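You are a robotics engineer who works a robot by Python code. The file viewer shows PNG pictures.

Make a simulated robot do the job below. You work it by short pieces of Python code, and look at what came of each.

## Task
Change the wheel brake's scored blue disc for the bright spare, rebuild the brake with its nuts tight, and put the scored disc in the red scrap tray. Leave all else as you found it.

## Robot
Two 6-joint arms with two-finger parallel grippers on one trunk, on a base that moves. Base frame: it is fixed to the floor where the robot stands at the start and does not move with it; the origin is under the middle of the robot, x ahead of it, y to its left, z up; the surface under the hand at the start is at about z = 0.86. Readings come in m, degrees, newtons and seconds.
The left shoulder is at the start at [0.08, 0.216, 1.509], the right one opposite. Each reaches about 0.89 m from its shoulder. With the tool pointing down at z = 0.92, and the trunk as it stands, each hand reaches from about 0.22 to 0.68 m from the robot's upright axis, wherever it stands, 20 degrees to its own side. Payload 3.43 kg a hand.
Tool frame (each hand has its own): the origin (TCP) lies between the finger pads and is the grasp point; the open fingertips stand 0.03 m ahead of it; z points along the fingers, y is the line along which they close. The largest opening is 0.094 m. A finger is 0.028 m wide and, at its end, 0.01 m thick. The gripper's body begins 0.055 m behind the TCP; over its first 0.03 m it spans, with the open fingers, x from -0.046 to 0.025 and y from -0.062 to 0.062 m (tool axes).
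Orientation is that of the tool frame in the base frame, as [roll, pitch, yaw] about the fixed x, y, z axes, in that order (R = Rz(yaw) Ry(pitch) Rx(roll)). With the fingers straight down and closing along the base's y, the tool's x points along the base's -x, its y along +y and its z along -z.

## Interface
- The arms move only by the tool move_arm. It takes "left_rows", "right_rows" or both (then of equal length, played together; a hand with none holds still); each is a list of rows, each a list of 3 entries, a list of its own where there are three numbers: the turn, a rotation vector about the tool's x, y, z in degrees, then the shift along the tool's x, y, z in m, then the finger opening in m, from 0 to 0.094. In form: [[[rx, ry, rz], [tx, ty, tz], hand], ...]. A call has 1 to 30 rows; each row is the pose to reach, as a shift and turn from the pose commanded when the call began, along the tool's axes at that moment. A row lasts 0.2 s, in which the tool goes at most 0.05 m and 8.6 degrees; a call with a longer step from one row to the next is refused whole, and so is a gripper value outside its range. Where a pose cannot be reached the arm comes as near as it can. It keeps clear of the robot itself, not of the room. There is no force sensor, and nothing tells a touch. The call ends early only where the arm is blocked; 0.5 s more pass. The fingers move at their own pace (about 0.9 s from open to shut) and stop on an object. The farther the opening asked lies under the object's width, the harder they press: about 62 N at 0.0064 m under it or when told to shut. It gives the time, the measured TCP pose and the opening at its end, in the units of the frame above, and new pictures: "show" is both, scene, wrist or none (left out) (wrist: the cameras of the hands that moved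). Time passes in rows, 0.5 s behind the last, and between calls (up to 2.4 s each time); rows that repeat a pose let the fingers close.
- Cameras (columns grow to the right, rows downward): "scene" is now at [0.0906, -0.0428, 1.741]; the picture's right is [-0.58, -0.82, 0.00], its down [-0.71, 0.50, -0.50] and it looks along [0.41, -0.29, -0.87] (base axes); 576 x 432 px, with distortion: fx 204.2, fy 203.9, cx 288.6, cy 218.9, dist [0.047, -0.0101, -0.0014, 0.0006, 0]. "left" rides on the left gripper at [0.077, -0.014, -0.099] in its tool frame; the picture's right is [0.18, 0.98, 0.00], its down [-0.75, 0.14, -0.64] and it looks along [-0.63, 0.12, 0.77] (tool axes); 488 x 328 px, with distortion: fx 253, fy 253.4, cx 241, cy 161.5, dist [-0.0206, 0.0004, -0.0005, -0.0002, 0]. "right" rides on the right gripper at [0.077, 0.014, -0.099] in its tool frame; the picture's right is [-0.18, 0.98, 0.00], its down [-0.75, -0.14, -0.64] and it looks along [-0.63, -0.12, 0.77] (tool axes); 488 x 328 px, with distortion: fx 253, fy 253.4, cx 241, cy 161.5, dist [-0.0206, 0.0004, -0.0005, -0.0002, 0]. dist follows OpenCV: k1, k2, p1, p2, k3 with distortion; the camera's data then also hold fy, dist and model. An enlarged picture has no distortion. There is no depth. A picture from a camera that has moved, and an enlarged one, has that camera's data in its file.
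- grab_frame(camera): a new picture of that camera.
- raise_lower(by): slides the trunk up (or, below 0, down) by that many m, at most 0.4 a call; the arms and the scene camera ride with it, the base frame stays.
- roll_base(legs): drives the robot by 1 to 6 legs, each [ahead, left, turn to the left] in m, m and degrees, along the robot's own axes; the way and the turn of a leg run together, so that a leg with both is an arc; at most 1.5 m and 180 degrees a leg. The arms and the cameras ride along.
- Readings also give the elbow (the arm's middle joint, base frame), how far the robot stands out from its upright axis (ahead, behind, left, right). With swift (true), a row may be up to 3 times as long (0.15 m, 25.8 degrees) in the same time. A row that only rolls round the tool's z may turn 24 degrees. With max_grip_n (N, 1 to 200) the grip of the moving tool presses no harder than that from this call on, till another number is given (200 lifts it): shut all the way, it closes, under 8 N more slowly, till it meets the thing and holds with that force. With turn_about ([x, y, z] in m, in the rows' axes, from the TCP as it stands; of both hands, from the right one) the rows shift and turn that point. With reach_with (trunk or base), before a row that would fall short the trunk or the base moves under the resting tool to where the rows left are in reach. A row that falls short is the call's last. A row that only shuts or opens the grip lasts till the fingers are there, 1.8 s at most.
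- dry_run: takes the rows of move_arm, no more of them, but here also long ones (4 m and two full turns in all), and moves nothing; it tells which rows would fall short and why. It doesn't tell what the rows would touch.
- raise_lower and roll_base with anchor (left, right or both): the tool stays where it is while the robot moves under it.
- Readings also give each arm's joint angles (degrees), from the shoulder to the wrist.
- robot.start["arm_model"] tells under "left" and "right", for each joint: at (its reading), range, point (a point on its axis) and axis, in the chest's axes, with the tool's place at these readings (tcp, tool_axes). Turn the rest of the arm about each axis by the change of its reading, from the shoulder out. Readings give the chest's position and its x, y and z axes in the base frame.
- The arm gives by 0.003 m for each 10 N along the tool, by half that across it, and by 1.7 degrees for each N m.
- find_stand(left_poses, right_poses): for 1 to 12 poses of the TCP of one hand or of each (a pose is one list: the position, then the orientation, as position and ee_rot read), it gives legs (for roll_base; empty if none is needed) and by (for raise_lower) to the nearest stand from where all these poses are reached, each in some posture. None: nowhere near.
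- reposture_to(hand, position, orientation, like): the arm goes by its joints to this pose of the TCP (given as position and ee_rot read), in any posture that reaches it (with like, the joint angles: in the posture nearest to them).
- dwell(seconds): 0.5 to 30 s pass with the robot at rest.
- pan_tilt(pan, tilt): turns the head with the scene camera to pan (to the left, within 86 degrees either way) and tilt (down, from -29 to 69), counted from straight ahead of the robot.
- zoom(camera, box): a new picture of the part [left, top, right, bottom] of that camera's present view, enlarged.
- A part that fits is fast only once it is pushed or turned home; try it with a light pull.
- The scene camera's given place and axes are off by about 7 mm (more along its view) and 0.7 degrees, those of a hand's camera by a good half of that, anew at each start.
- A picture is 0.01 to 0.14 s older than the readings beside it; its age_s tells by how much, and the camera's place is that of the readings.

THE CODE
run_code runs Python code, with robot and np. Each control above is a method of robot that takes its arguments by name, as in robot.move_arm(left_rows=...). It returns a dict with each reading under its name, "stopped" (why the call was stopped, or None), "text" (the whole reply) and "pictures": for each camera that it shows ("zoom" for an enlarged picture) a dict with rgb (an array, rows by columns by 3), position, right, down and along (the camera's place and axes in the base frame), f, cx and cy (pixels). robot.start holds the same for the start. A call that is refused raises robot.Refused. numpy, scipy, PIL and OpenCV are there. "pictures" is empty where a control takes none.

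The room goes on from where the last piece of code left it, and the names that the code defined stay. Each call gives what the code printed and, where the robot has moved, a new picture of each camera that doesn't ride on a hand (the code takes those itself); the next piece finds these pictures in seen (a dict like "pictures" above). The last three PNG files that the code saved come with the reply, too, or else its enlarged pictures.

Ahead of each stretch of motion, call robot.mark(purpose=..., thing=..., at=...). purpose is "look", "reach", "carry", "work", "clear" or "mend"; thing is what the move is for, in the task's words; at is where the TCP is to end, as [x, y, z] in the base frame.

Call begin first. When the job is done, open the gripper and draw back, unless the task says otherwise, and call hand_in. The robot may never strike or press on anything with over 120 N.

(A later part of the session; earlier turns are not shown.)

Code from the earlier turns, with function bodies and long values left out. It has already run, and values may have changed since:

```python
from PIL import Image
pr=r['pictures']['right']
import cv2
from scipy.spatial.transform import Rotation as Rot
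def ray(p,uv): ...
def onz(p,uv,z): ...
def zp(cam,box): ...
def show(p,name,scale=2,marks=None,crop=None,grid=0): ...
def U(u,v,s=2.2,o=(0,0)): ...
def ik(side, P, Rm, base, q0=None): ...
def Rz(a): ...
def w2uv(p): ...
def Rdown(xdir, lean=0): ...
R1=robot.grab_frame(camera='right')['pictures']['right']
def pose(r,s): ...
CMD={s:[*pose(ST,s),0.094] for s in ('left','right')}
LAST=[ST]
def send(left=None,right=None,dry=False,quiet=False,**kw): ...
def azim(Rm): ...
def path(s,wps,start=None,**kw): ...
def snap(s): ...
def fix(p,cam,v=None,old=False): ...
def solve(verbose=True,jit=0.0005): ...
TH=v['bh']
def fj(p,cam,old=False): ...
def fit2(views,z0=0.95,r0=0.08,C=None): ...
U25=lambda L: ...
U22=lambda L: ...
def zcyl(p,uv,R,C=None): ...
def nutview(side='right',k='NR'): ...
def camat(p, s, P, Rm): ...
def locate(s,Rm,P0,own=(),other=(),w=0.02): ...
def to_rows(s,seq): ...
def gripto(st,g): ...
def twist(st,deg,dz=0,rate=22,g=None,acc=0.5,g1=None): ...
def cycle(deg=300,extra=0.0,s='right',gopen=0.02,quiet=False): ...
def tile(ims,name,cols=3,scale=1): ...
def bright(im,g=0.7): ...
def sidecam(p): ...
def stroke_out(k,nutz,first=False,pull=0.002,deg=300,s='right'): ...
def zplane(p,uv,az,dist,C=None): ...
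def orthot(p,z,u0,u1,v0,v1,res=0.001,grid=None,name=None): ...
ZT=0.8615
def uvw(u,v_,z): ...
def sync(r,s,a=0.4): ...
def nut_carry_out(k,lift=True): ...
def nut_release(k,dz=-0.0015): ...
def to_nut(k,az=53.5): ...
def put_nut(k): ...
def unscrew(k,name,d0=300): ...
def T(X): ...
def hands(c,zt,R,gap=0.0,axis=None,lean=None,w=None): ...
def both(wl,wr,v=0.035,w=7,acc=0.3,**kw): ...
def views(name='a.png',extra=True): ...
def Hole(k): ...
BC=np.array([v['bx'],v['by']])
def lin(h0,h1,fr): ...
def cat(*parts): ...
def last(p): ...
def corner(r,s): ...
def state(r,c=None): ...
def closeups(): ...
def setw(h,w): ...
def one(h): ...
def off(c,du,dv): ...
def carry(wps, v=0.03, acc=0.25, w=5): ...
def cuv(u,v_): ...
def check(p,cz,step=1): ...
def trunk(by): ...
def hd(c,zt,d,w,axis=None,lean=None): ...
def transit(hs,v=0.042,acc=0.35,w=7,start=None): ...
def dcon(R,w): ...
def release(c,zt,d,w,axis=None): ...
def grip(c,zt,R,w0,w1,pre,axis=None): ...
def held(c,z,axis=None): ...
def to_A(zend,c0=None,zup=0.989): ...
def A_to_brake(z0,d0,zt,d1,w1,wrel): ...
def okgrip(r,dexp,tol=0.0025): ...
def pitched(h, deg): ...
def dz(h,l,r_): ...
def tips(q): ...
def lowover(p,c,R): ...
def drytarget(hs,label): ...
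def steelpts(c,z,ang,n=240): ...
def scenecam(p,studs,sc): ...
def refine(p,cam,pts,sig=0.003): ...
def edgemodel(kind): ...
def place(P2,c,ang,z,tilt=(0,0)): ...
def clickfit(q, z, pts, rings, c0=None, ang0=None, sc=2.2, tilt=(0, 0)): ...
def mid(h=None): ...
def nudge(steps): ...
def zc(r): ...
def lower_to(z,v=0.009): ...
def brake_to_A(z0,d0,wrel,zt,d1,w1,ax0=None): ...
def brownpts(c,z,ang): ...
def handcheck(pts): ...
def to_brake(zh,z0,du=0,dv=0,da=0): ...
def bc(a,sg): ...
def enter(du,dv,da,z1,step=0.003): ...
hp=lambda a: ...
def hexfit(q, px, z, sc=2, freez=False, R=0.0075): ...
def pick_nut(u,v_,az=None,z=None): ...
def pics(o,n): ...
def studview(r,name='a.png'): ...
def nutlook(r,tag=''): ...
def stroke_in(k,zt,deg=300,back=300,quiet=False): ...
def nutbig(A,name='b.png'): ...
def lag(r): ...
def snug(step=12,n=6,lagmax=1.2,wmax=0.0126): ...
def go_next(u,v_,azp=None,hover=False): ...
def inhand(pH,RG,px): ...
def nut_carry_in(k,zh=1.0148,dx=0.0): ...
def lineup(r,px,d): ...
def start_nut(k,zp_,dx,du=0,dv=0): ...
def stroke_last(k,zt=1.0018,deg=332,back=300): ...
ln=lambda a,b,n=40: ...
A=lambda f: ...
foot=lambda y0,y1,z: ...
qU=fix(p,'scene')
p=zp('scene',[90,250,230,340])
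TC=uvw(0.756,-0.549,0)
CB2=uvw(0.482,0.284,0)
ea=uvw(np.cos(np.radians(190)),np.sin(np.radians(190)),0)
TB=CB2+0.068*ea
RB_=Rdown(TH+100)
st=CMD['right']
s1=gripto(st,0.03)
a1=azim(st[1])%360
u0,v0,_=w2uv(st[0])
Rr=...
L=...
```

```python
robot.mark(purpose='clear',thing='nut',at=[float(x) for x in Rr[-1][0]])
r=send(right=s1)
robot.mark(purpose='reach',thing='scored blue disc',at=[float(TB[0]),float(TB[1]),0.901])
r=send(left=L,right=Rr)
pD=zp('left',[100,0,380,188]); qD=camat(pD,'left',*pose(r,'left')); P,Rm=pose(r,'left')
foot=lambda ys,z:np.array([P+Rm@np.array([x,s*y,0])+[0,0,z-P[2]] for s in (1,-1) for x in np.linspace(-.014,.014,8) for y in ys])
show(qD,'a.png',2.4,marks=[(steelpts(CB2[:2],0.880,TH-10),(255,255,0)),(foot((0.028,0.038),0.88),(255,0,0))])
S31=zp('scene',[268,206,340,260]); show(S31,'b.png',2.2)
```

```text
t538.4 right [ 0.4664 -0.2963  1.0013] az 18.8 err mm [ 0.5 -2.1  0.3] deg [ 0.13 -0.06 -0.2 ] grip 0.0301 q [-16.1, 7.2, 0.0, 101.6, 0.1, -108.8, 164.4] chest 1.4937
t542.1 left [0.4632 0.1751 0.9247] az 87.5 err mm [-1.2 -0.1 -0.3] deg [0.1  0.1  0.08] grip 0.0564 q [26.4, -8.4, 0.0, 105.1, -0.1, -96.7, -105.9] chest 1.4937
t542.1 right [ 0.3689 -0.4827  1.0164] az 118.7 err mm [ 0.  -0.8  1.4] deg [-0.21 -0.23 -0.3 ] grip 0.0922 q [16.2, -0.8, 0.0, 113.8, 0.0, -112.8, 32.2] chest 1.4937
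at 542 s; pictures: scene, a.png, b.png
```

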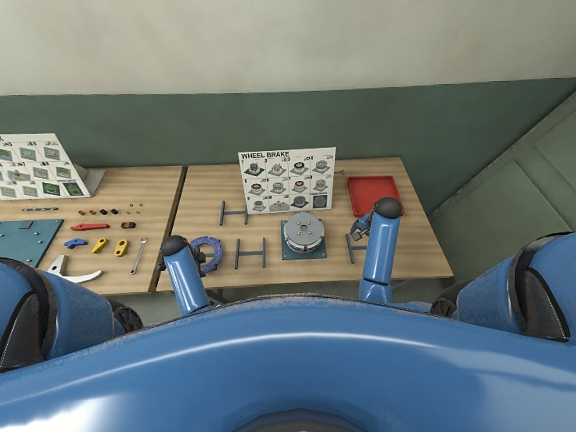

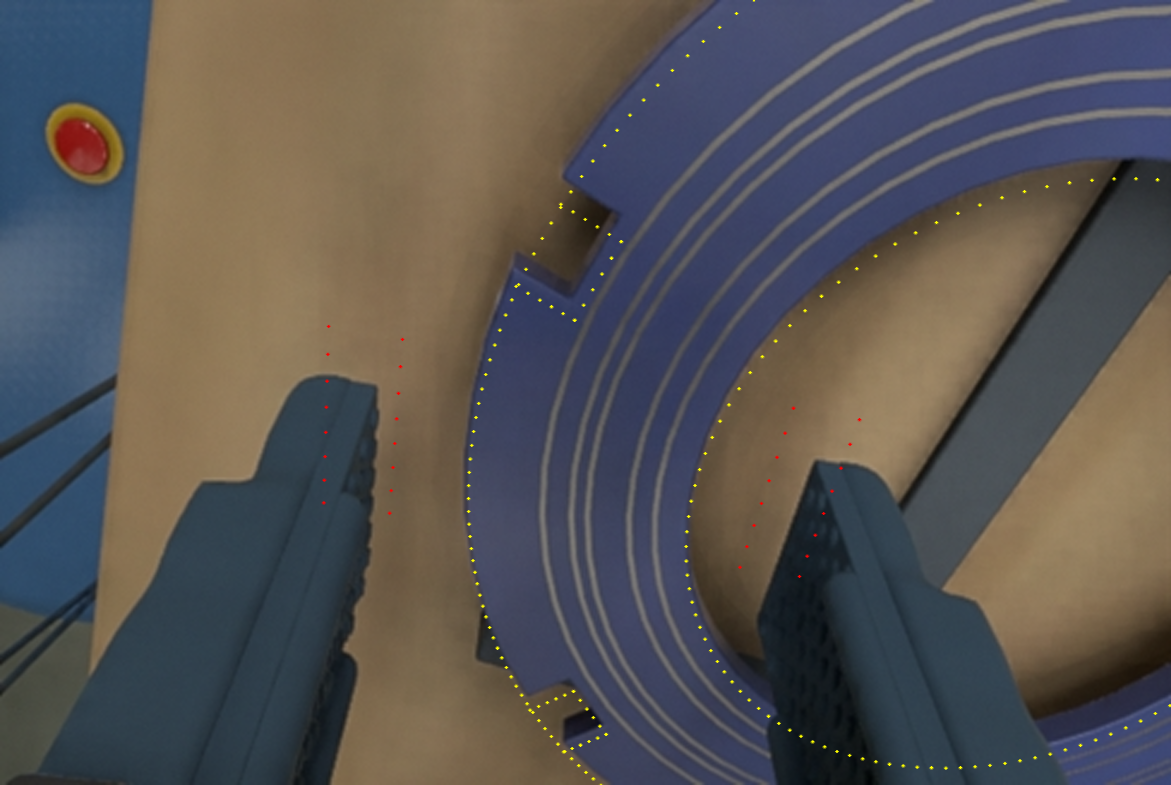

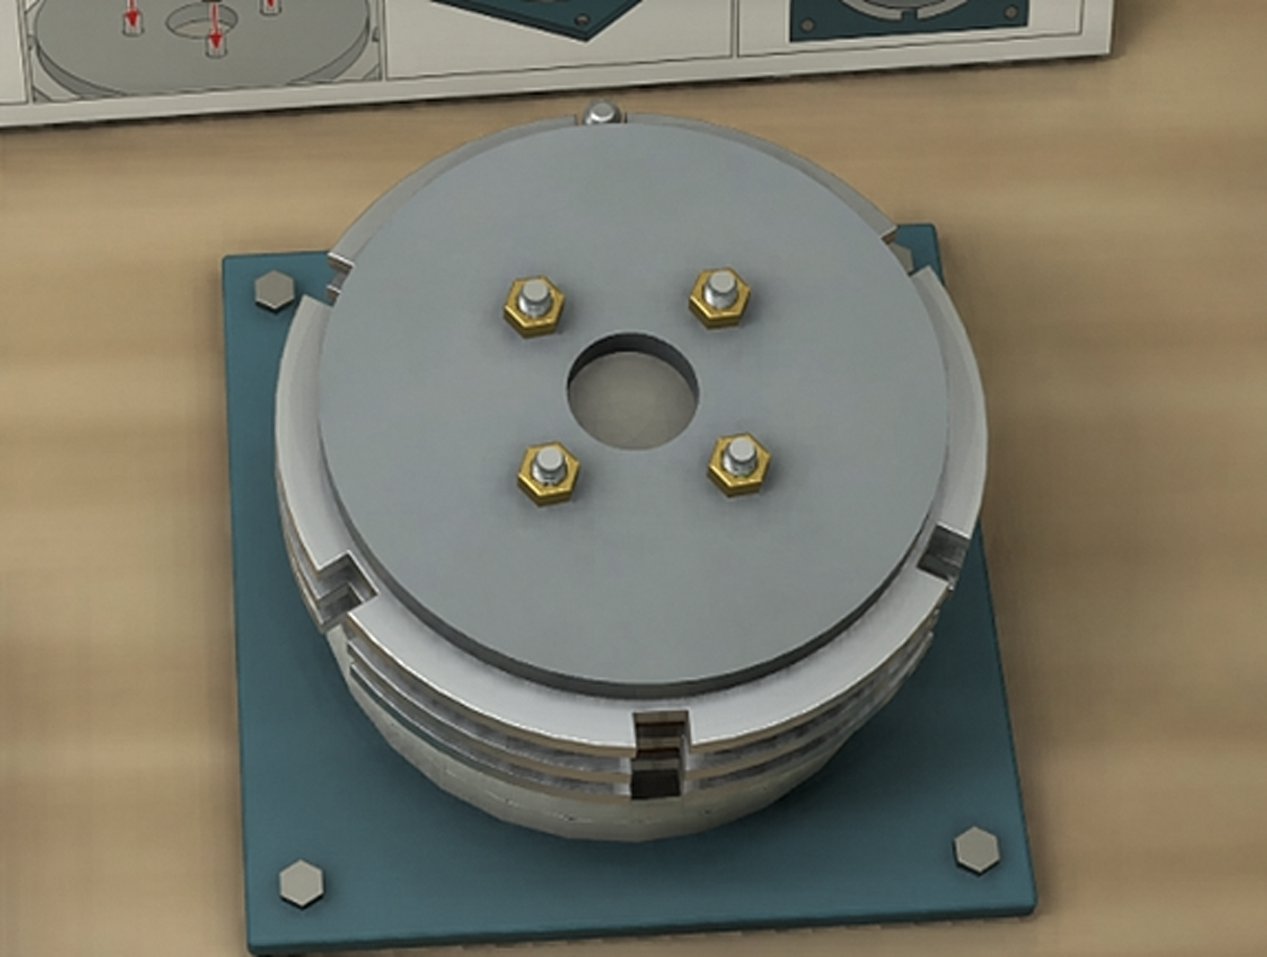

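```python
rings=[(0.086,uv) for uv in ((466,480),(517,258),(566,178),(714,3),(528,692))]+[(0.052,uv) for uv in ((688,545),(800,297),(950,197),(1110,158))]
x=clickfit(qD,0.880,[],rings,c0=CB2[:2],sc=2.4)
CB3=np.array([*off(CB2[:2],x[0],x[1]),0]); TB=CB3+0.068*ea; print(w2uv(CB3))
seq=[(TB+[0,0,z],RB_,0.056) for z in (0.921,0.913,0.9055,0.9012)]; seq+=gripto(seq[-1],0.0)
r=send(left=seq); RG=r
pG=zp('left',[130,30,350,178]); show(pG,'a.png',2.4)
```

```text
du -0.94 dv 2.49 mm, turn 0.00 deg [ 0.3  1.  -0.6  0.6 -0.7 -0.5  0.2 -0.4 -0.7]
[0.4811 0.2865 0.    ]
t544.5 left [0.4637 0.1764 0.9003] az 87.4 err mm [-0.3 -1.5 -0.9] deg [ 0.1  -0.   -0.02] grip 0.0353 q [26.8, -8.2, 0.0, 100.5, 0.0, -92.2, -106.4] chest 1.4937
at 545 s; pictures: scene, a.png
```

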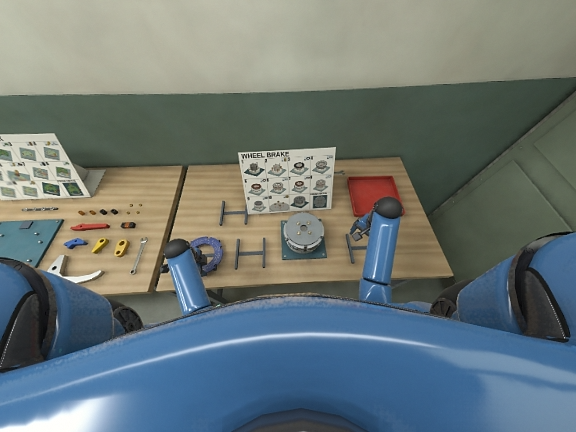

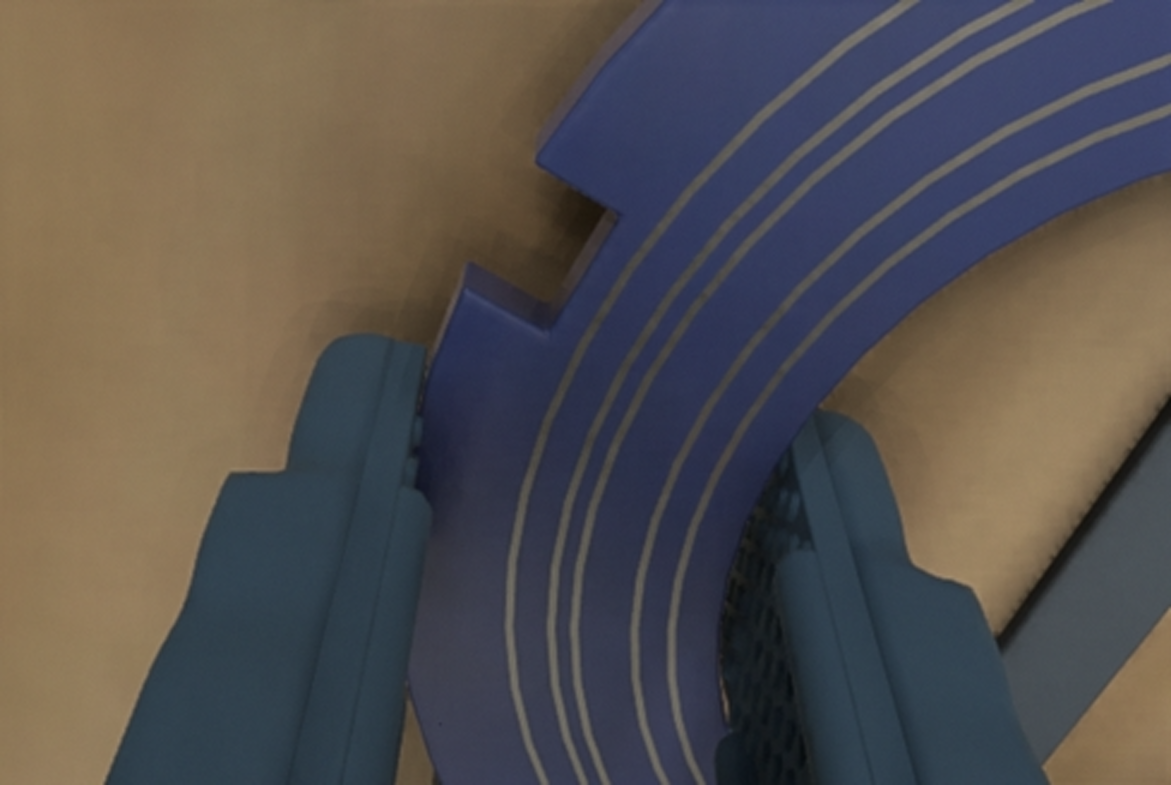

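```python
robot.mark(purpose='carry',thing='scored blue disc',at=[float(x) for x in (TC+uvw(np.cos(np.radians(160)),np.sin(np.radians(160)),0)*0.066+[0,0,0.895])])
seq=[(TB+[0,0,z],RB_,0.0) for z in (0.9035,0.908,0.914,0.919,0.922)]
r=send(left=seq)
pG2=zp('left',[130,30,350,178]); tile([pG['rgb'],pG2['rgb']],'a.png',2,1.4)
p=zp('scene',[160,220,244,283]); q=fix(p,'scene'); P,Rm=pose(r,'left')
show(q,'b.png',2,marks=[(steelpts(CB3[:2],0.880+P[2]-0.9003,TH-10),(255,255,0))])
```

```text
t546.0 left [0.4646 0.1785 0.9217] az 87.7 err mm [ 0.6  0.6 -0.3] deg [-0.09  0.3   0.28] grip 0.0352 q [27.0, -8.1, 0.0, 104.3, 0.0, -96.4, -106.5] chest 1.4933
at 546 s; pictures: scene, a.png, b.png
```

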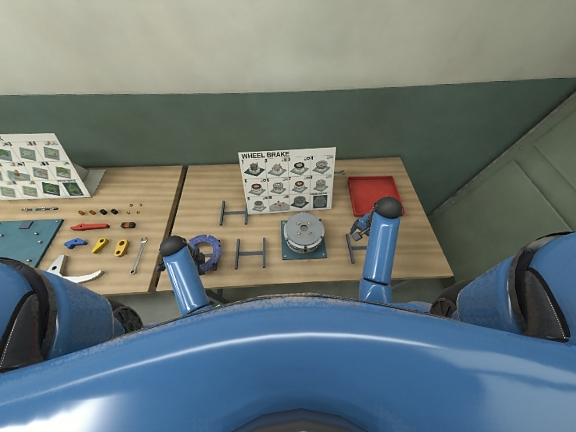

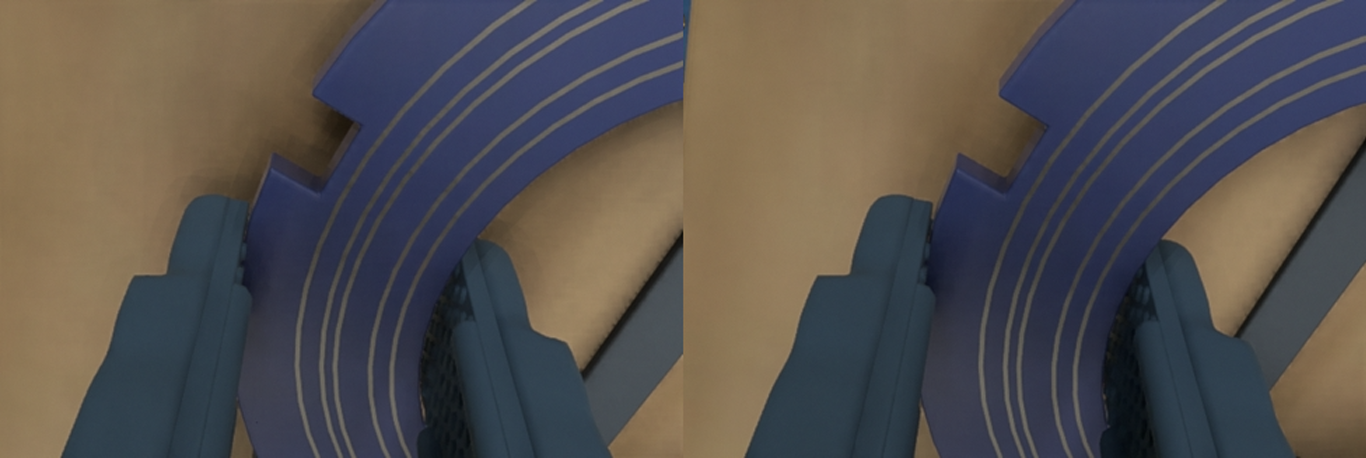

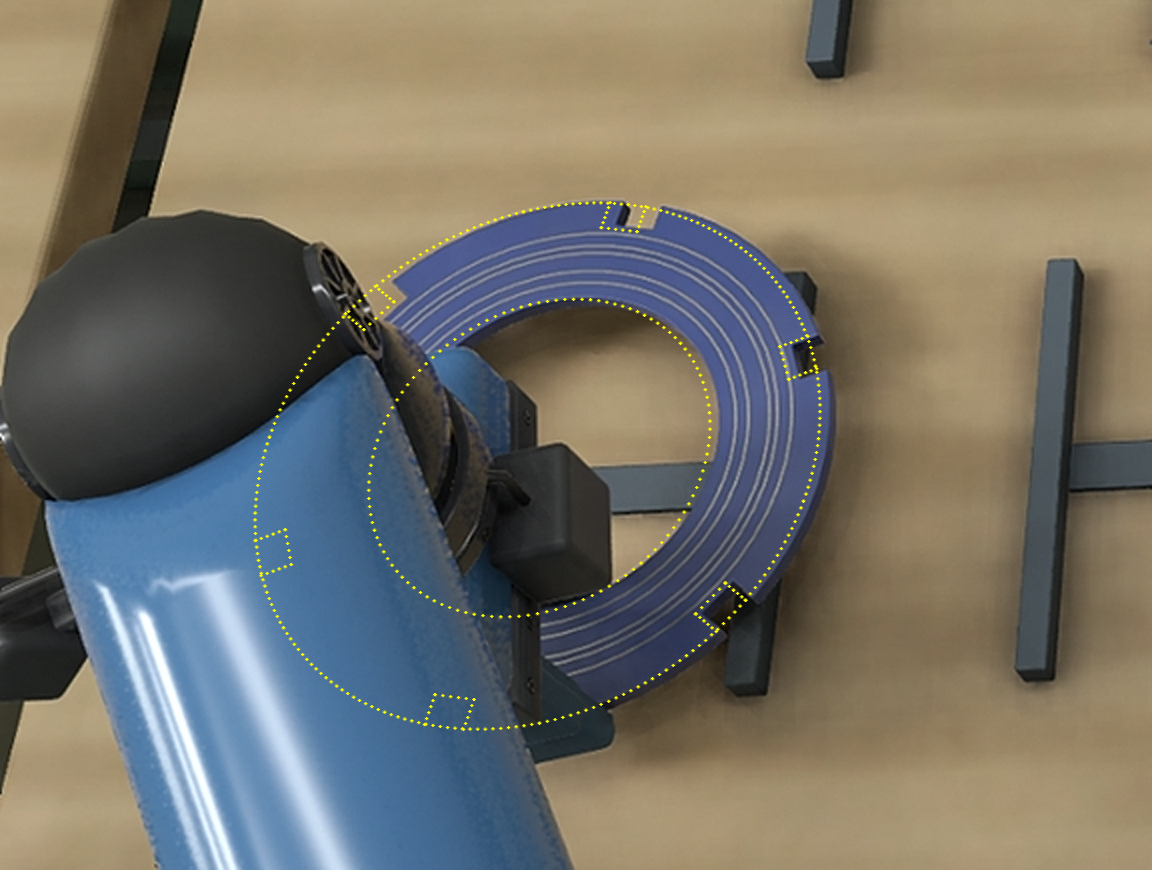

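```python
def pitch(Rm,deg,head=TH): return Rot.from_rotvec(-np.radians(deg)*Rz(head)[:,1]).as_matrix()@Rm
Pc=uvw(0.485,0.15,1.045); Rc=pitch(Rdown(TH+97),5)
L=path('left',[(TB+uvw(0.008,-0.008,0.965),pitch(RB_,1.5),0.0),(uvw(0.46,0.205,1.025),pitch(Rdown(TH+98),4),0.0),(Pc,Rc,0.0)],v=0.028,w=4,acc=0.25)
check({'left':L},1.494)
b=np.array(LAST[0]['robot x, y, heading']); goal=uvw(0.088,-0.36,0)[:2]; th=np.radians(TH-27.5-b[2])
dlt=Rz(-b[2])[:2,:2]@(goal-b[:2]); Vm=lambda t:np.array([[np.sin(t),-(1-np.cos(t))],[1-np.cos(t),np.sin(t)]])/t
al=np.linalg.solve(Vm(th),dlt); print(al,np.degrees(th))
DC=RB_.T@(CB3+[0,0,0.877]-(TB+[0,0,0.9012])); print('disc centre in tool',DC)
rim=np.array([Pc+Rc@(DC+[0.086*np.cos(a),0.086*np.sin(a),0.004]) for a in np.linspace(0,6.28,36)])
for f in np.linspace(0.001,1,7):
    o=b[:2]+Rz(b[2])[:2,:2]@(Vm(th*f)@al*f); Q=Rz(np.degrees(th*f))
    W=np.array([w2uv(Q@(X-[*b[:2],0])+[*o,0]) for X in rim]); Rh=w2uv(Q@(CMD['right'][0]-[*b[:2],0])+[*o,0])
    print('axis',np.round(w2uv(np.array([*o,0]))[:2],3),'disc u max %.3f v %.2f..%.2f zmin %.3f'%(W[:,0].max(),W[:,1].min(),W[:,1].max(),W[:,2].min()),'right',np.round(Rh,2))
```

```text
1.494 {'left': 'wrist -113.4 elbow 105.0 q7 -106..-85 err 0.0000'}
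[ 0.0971 -0.2687] -27.28195797019177
disc centre in tool [0.     0.068  0.0242]
axis [ 0.059 -0.079] disc u max 0.640 v 0.07..0.24 zmin 1.015 right [ 0.46 -0.39  1.01]
axis [ 0.073 -0.124] disc u max 0.672 v -0.01..0.16 zmin 1.015 right [ 0.45 -0.47  1.01]
axis [ 0.083 -0.171] disc u max 0.696 v -0.10..0.07 zmin 1.015 right [ 0.44 -0.54  1.01]
axis [ 0.09  -0.218] disc u max 0.714 v -0.19..-0.02 zmin 1.015 right [ 0.41 -0.62  1.01]
axis [ 0.093 -0.265] disc u max 0.724 v -0.28..-0.11 zmin 1.015 right [ 0.38 -0.69  1.01]
axis [ 0.092 -0.313] disc u max 0.727 v -0.37..-0.20 zmin 1.015 right [ 0.35 -0.76  1.02]
axis [ 0.088 -0.36 ] disc u max 0.723 v -0.46..-0.29 zmin 1.015 right [ 0.31 -0.82  1.01]
at 546 s; pictures: none, as the robot has not moved
```

```python
p=zp('scene',[232,142,342,218]); q=fix(p,'scene')
bl=w2uv(onz(q,[U(1236,881,2.4)],ZT+0.002)[0]); print('bottom right',bl)
c,dn=ray(q,[U(1300,111,2.4),U(78,178,2.4)]); c=w2uv(c); dn=np.array([w2uv(a) for a in dn])
t=(bl[1]-c[1])/dn[0][1]; tp=c+t*dn[0]; print('top right',tp,'top left',c+(tp[2]-c[2])/dn[1][2]*dn[1]); print('face u at z 1.015: %.3f'%(bl[0]+(tp[0]-bl[0])*(1.015-bl[2])/(tp[2]-bl[2])))
show(q,'a.png',2.4)
```

```text
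bottom right [ 0.698  -0.3175  0.8635]
top right [ 0.8496 -0.3175  1.1201] top left [0.8394 0.1015 1.1201]
face u at z 1.015: 0.788
at 546 s; pictures: a.png
```

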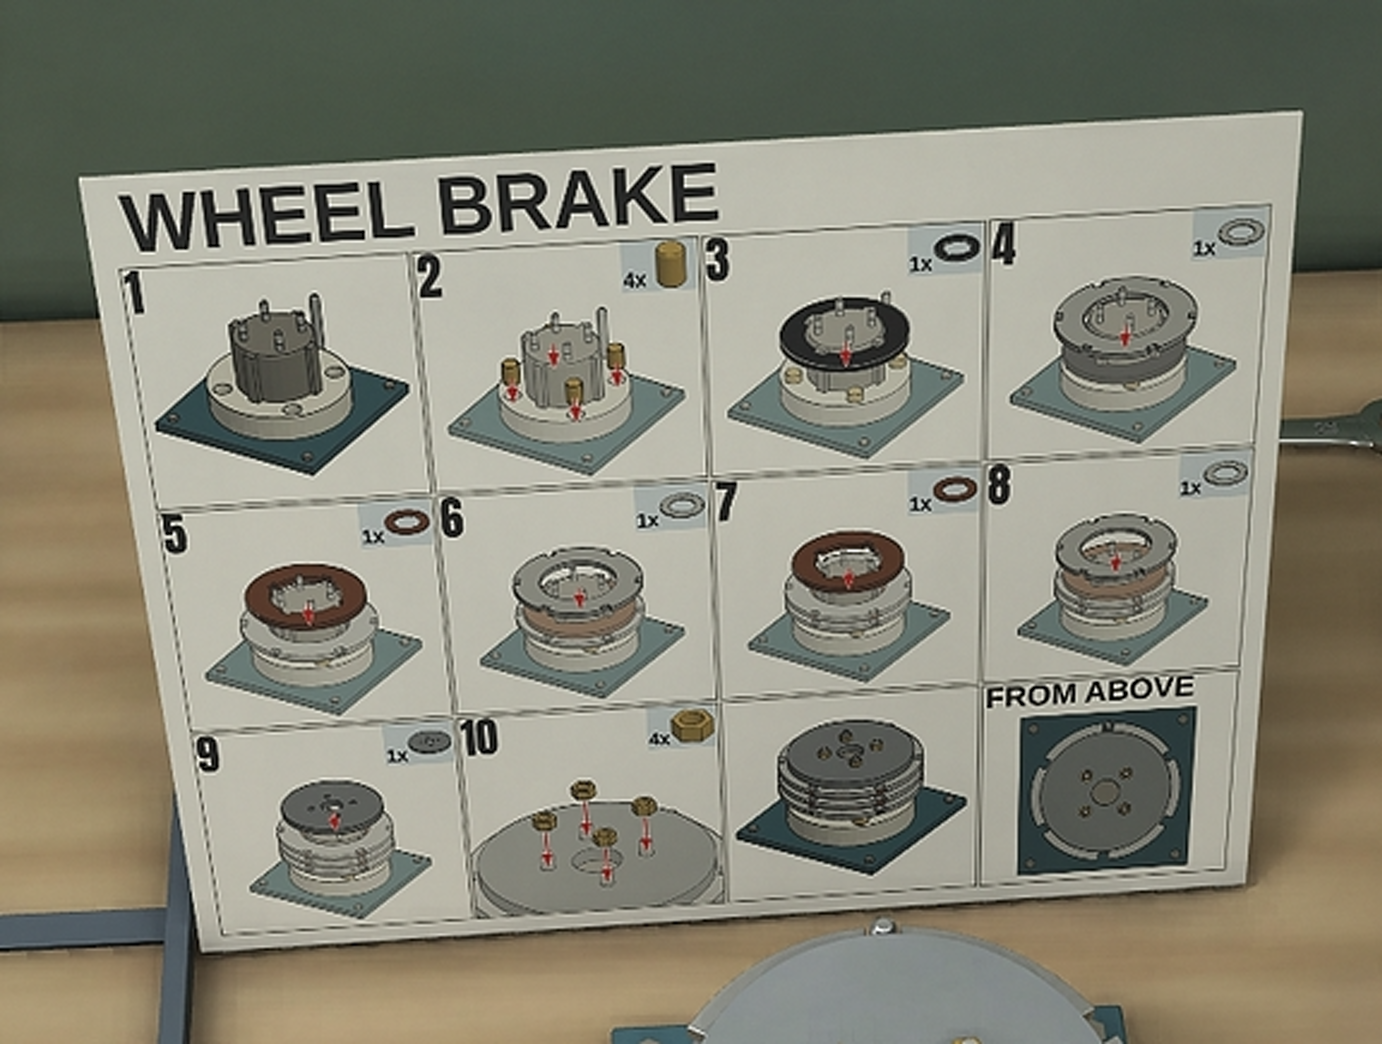

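```python
r=send(left=L)
pG3=zp('left',[130,30,350,178])
dif=np.abs(pG3['rgb'].astype(float)-pG2['rgb'])[150:320,190:290].mean(); print('picture change on the disc',dif)
assert abs(r['left_grip_width']-0.0352)<0.001
b0=np.array(r['robot x, y, heading']); P0={s:pose(r,s) for s in CMD}
r=robot.roll_base(legs=[[round(float(al[0]),3),round(float(al[1]),3),round(float(np.degrees(th)),1)]]); LAST[0]=r; print(r['text'])
b1=np.array(r['robot x, y, heading']); Q=Rz(b1[2]-b0[2])
for s in CMD:
    CMD[s][0]=Q@(CMD[s][0]-[*b0[:2],0])+[*b1[:2],0]; CMD[s][1]=Q@CMD[s][1]
    print(s,np.round((pose(r,s)[0]-CMD[s][0])*1000,1),np.round(np.degrees(Rot.from_matrix(pose(r,s)[1]@CMD[s][1].T).as_rotvec()),2))
pG4=zp('left',[130,30,350,178]); tile([pG2['rgb'],pG4['rgb']],'a.png',2,1.4)
```

```text
t548.7 left [0.5072 0.0408 1.0444] az 84.4 err mm [ 1.2  0.1 -0.6] deg [0.02 0.16 0.01] grip 0.0346 q [2.3, -1.4, 0.0, 119.6, 0.2, -113.3, -84.9] chest 1.4933
picture change on the disc 6.077078431372549
time_s: 551.2
left_position: [0.4822, -0.4672, 1.0439]
left_ee_rot: [175.2, 0.5, 57.2]
left_grip_width: 0.0348
left_joint angles: [2.3, -1.4, 0.0, 119.6, 0.2, -113.3, -84.9]
left_elbow: [0.2342, -0.2726, 1.1312]
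right_position: [0.1215, -0.8692, 1.0155]
right_ee_rot: [179.8, 0.1, 91.9]
right_grip_width: 0.0922
right_joint angles: [16.2, -0.8, 0.0, 113.7, 0.0, -112.8, 31.7]
right_elbow: [-0.0486, -0.6095, 1.1313]
trunk travel left (down, up): [-0.825, 0.015]
robot x, y, heading: [0.0124, -0.3668, -40.4]
stands out: [0.47, 0.391, 0.332, 0.365]
chest position: [0.0117, -0.3709, 1.494]
chest axes: [[0.7638, -0.6454, -0.0011], [0.6454, 0.7638, 0.0011], [0.0002, -0.0016, 1.0]]
head pan, tilt: [-3.0, 60.1]
left [-3.6  0.2 -1.1] [0.18 0.08 0.41]
right [-0.6 -2.1  0.5] [-0.09 -0.2   0.5 ]
at 551 s; pictures: scene, a.png
```

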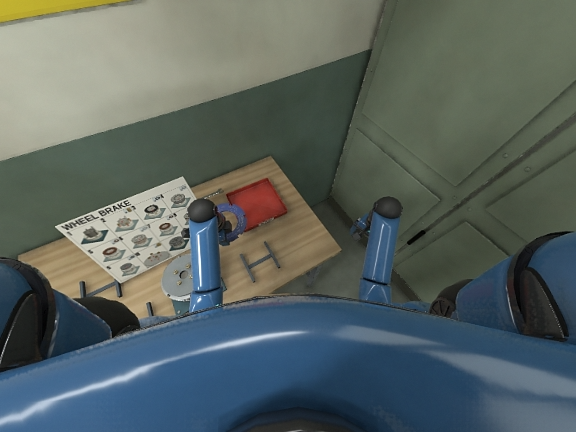

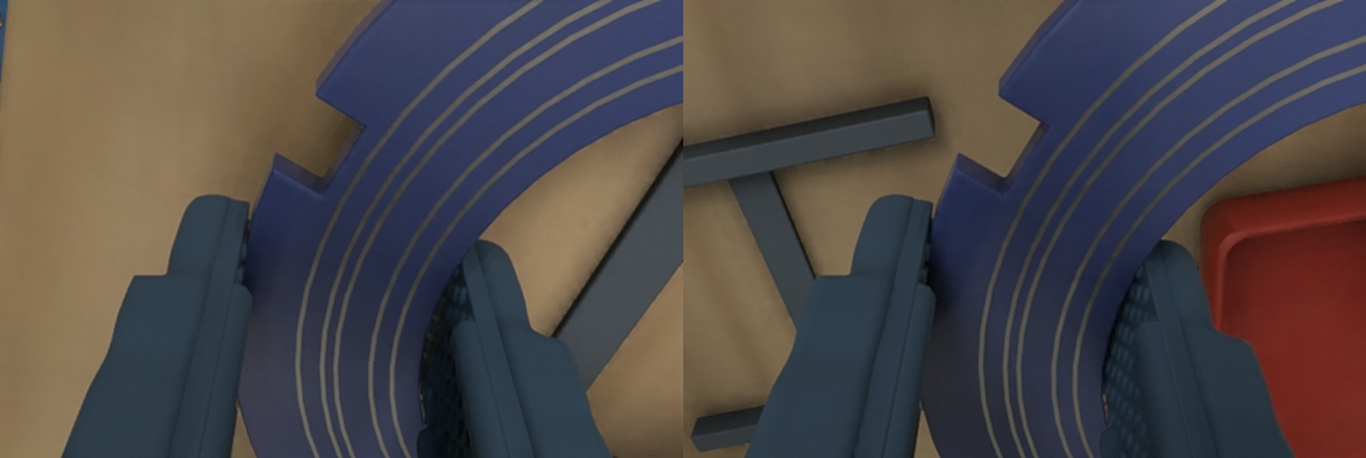

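```python
for s in CMD:
    CMD[s][0]=pose(r,s)[0].copy(); CMD[s][1]=Rz(0.45)@CMD[s][1]
TRC=[uvw(*a) for a in ((0.644,-0.426,0.8915),(0.635,-0.662,0.8915),(0.868,-0.672,0.8915),(0.877,-0.437,0.8915))]
edge=np.vstack([np.linspace(TRC[i],TRC[(i+1)%4],25) for i in range(4)])
p=zp('scene',[200,165,310,248]); q=fix(p,'scene'); show(q,'a.png',2,marks=[(edge,(255,255,0))])
p=snap('left'); q=camat(p,'left',*pose(r,'left')); show(q,'b.png',2.4,marks=[(edge,(255,255,0))])
Rt=Rdown(TH+70); Pt=TC+[0,0,0]-Rt@np.array([0,DC[1],0])+uvw(0.002,0,0); Pt[2]=0
L=path('left',[(uvw(0.635,-0.455,1.015),pitch(Rdown(TH+70),2.5,TH-27),0.0),(Pt+uvw(-0.008,0.008,0.965),Rt,0.0),(Pt+[0,0,0.93],Rt,0.0)],v=0.028,w=4,acc=0.25)
print(w2uv(CMD['left'][0]),w2uv(Pt),len(L))
for q_ in L: print(np.round(w2uv(q_[0]+q_[1]@DC),3))
send(left=L+[(Pt+[0,0,0.893],Rt,0.0)],dry=True)
cp=r['chest position']; print(ik('left',Pt+[0,0,0.893],Rt,(cp[0],cp[1],-40.2,1.494)))
```

```text
[ 0.5724 -0.3509  1.0439] [ 0.6941 -0.5257  0.    ] 13
[ 0.64  -0.379  1.025]
[ 0.645 -0.389  1.024]
[ 0.654 -0.405  1.021]
[ 0.666 -0.426  1.015]
[ 0.68  -0.449  1.007]
[ 0.695 -0.471  0.997]
[ 0.71  -0.492  0.987]
[ 0.725 -0.512  0.974]
[ 0.74  -0.53   0.958]
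[ 0.751 -0.542  0.938]
[ 0.756 -0.547  0.921]
[ 0.757 -0.549  0.91 ]
[ 0.758 -0.549  0.906]
every row is in reach
(array([ -9.0181,  35.967 ,   0.    ,  37.7295,   0.0001, -73.7127, -73.3588]), np.float64(6.927529236164316e-13), np.float64(4.697245155616426e-11))
at 551 s; pictures: scene, a.png, b.png
```

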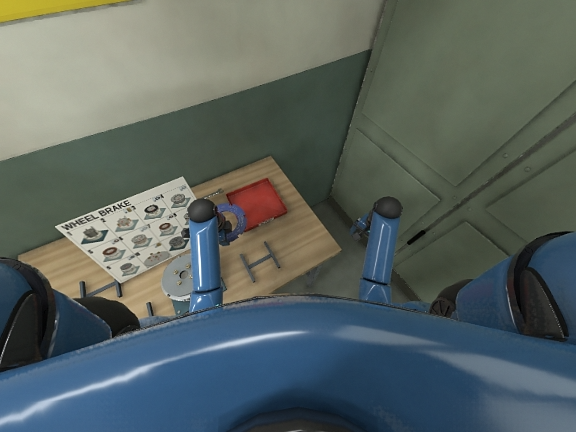

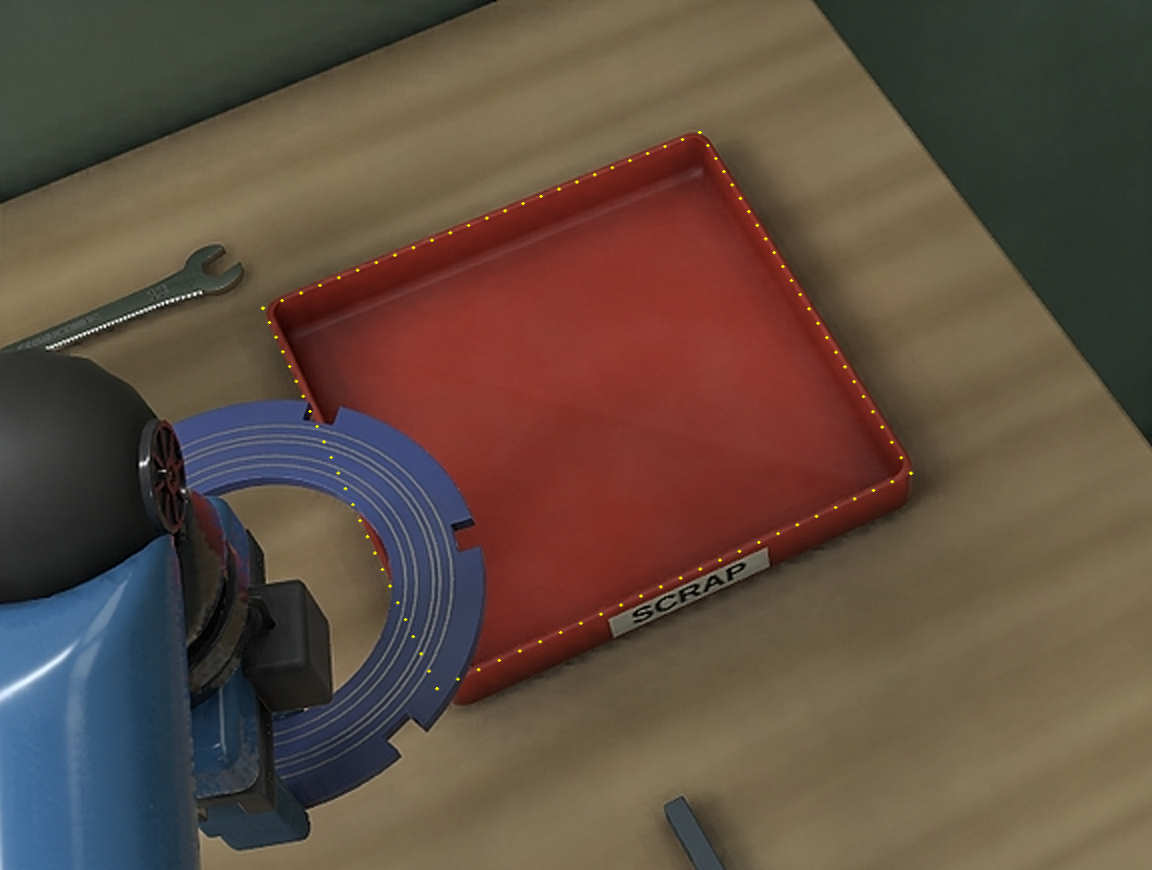

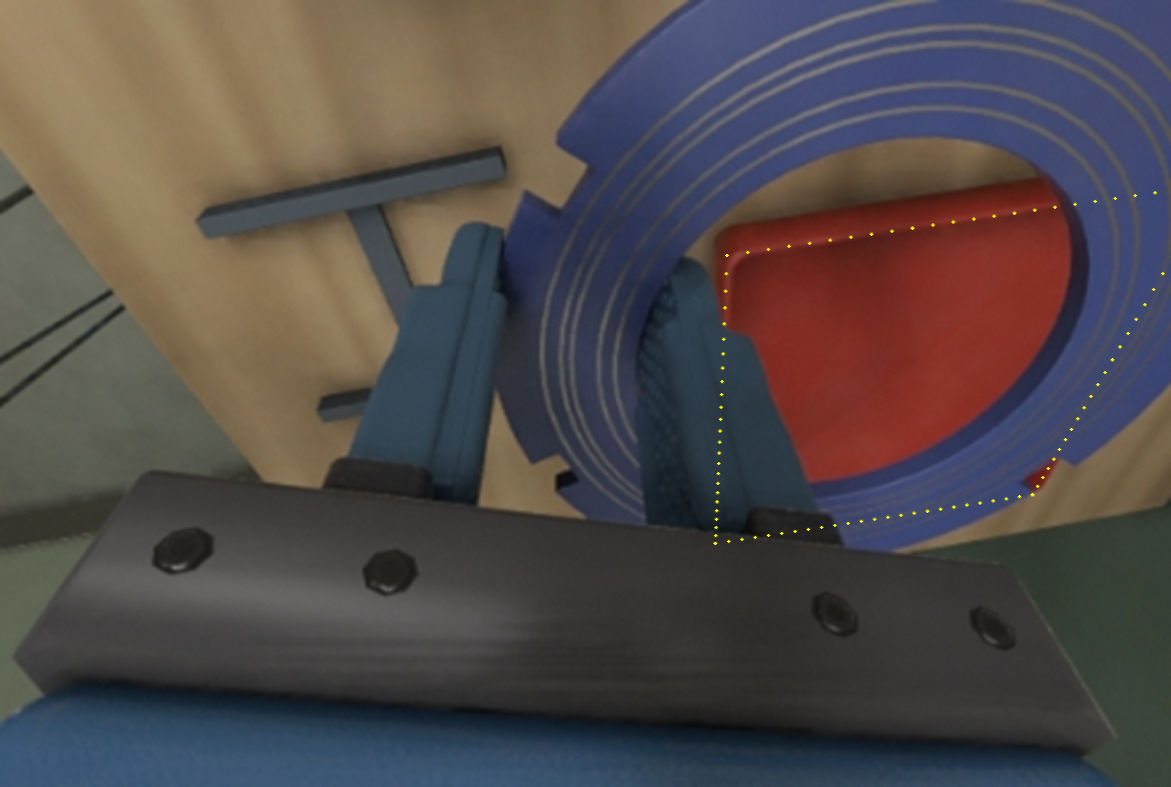

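```python
Pt=Pt+uvw(0.005,0,0); Rt2=pitch(Rt,-1.0,TH-20)
L=path('left',[(uvw(0.637,-0.455,1.015),pitch(Rdown(TH+70),2.5,TH-27),0.0),(Pt+uvw(-0.006,0.006,0.965),Rt,0.0),(Pt+[0,0,0.935],Rt,0.0),(Pt+[0,0,0.908],Rt2,0.0)],v=0.028,w=4,acc=0.22)
L+=[(Pt+[0,0,z],Rt2,0.0) for z in (0.903,0.899,0.8965,0.895)]
print(np.round(w2uv(L[-1][0]+L[-1][1]@DC),4),np.round(w2uv(L[-1][0]+L[-1][1]@(DC+[0,0.086,0.003])),4))
r=send(left=L)
p=zp('scene',[200,165,310,248]); show(p,'a.png',2)
p=zp('left',[130,30,350,178]); Image.fromarray(cv2.resize(bright(p['rgb'],.7),None,fx=2.2,fy=2.2,interpolation=cv2.INTER_CUBIC)).save('b.png')
```

```text
[ 0.7626 -0.5489  0.8696] [ 0.8433 -0.5782  0.8651]
t556.1 left [ 0.5664 -0.6652  0.8944] az 57.2 err mm [-1.4  0.2 -0.6] deg [-0.   -0.   -0.22] grip 0.0348 q [-8.9, 38.6, 0.0, 33.2, 0.2, -72.8, -73.8] chest 1.4939
at 556 s; pictures: scene, a.png, b.png
```

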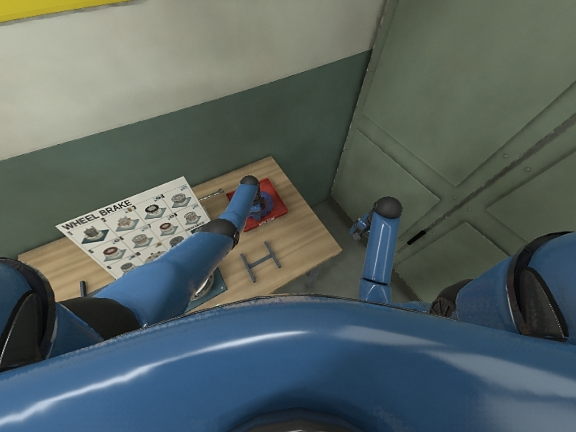

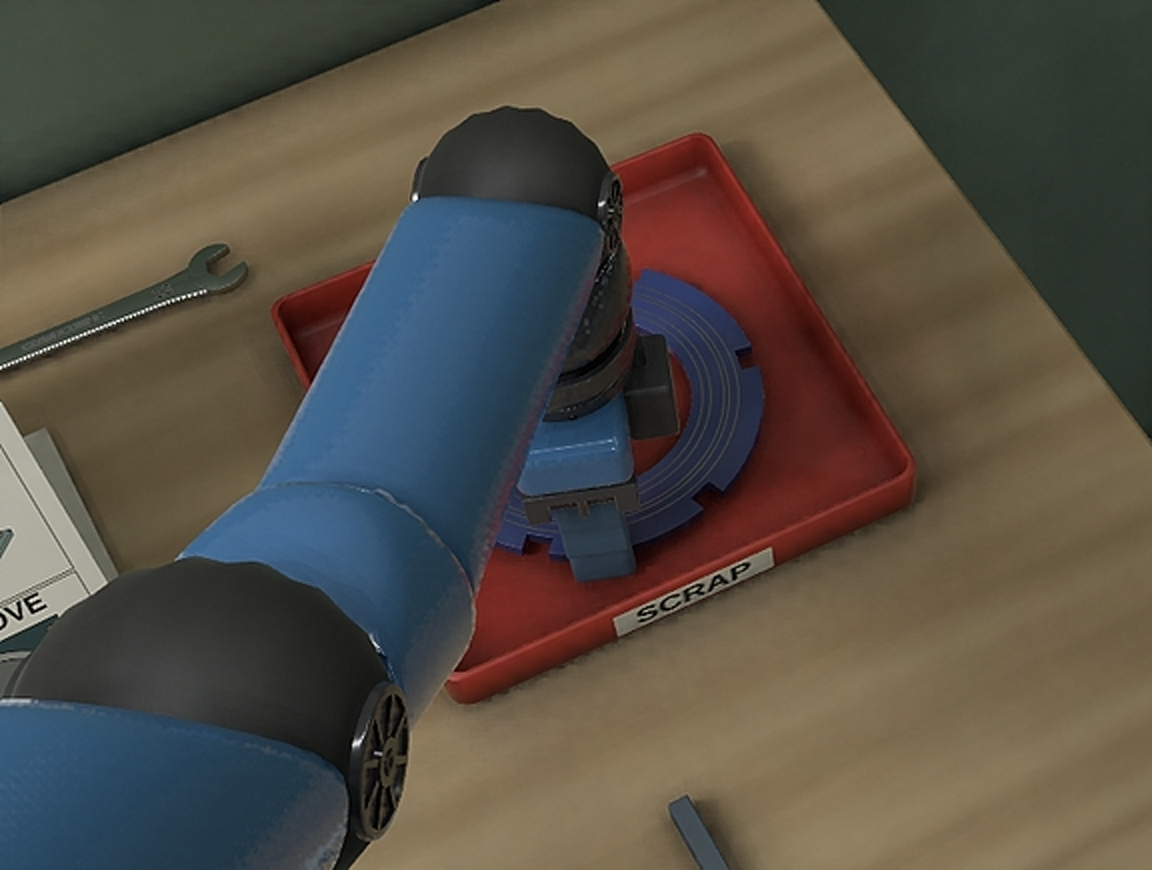

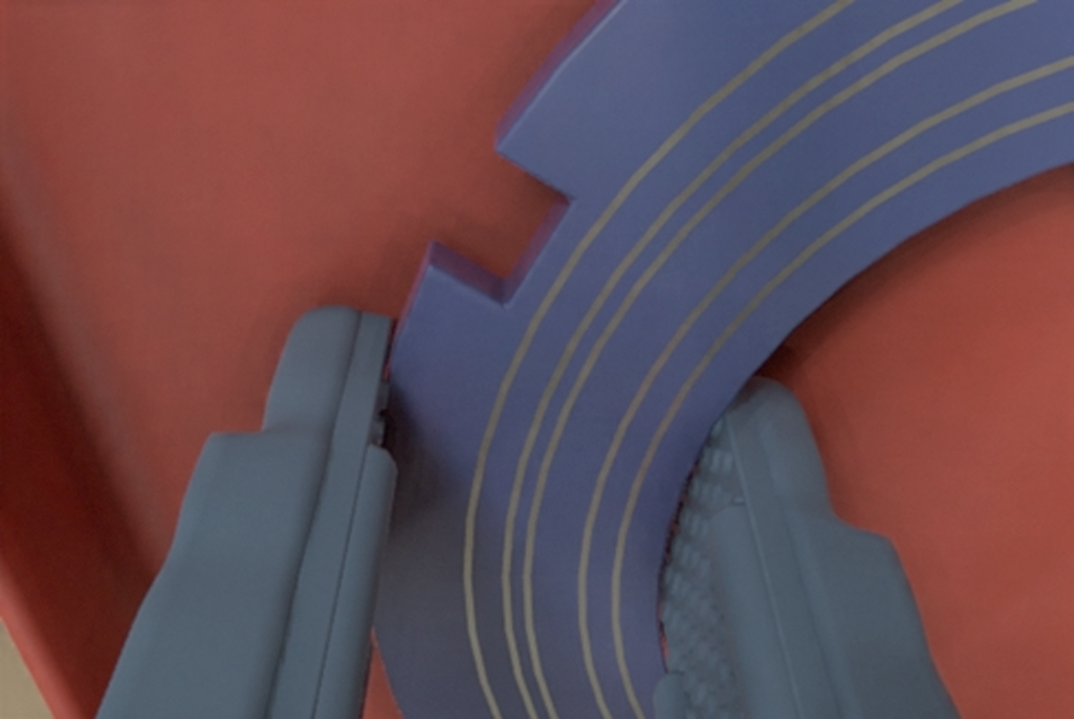

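```python
st=CMD['left']; Pe=uvw(0.555,-0.385,1.03)
robot.mark(purpose='clear',thing='scored blue disc',at=[float(x) for x in Pe])
s1=[(st[0]+[0,0,-0.0008],st[1],0.0)]; s1+=gripto(s1[-1],0.046)
L=path('left',[(Pt+[0,0,0.925],Rt,0.046),(Pt+uvw(-0.012,0.012,0.965),Rt,0.055),(uvw(0.62,-0.45,1.015),Rt,0.085),(Pe,pitch(Rt,3,TH-27),0.094)],start=list(s1[-1]),v=0.036,w=5,acc=0.3)
r=send(left=s1+L)
p=zp('scene',[200,165,310,248]); show(p,'a.png',2)
p=zp('scene',[140,235,230,303]); show(p,'b.png',2)
p=snap('scene'); show(p,'c.png',2.4)
```

```text
t559.4 left [ 0.4576 -0.4974  1.0304] az 57.2 err mm [-0.2 -0.7  0.4] deg [ 0.07  0.17 -0.21] grip 0.0921 q [-4.5, -0.7, 0.0, 116.3, -0.1, -112.7, -78.1] chest 1.493
at 559 s; pictures: scene, a.png, b.png, c.png
```

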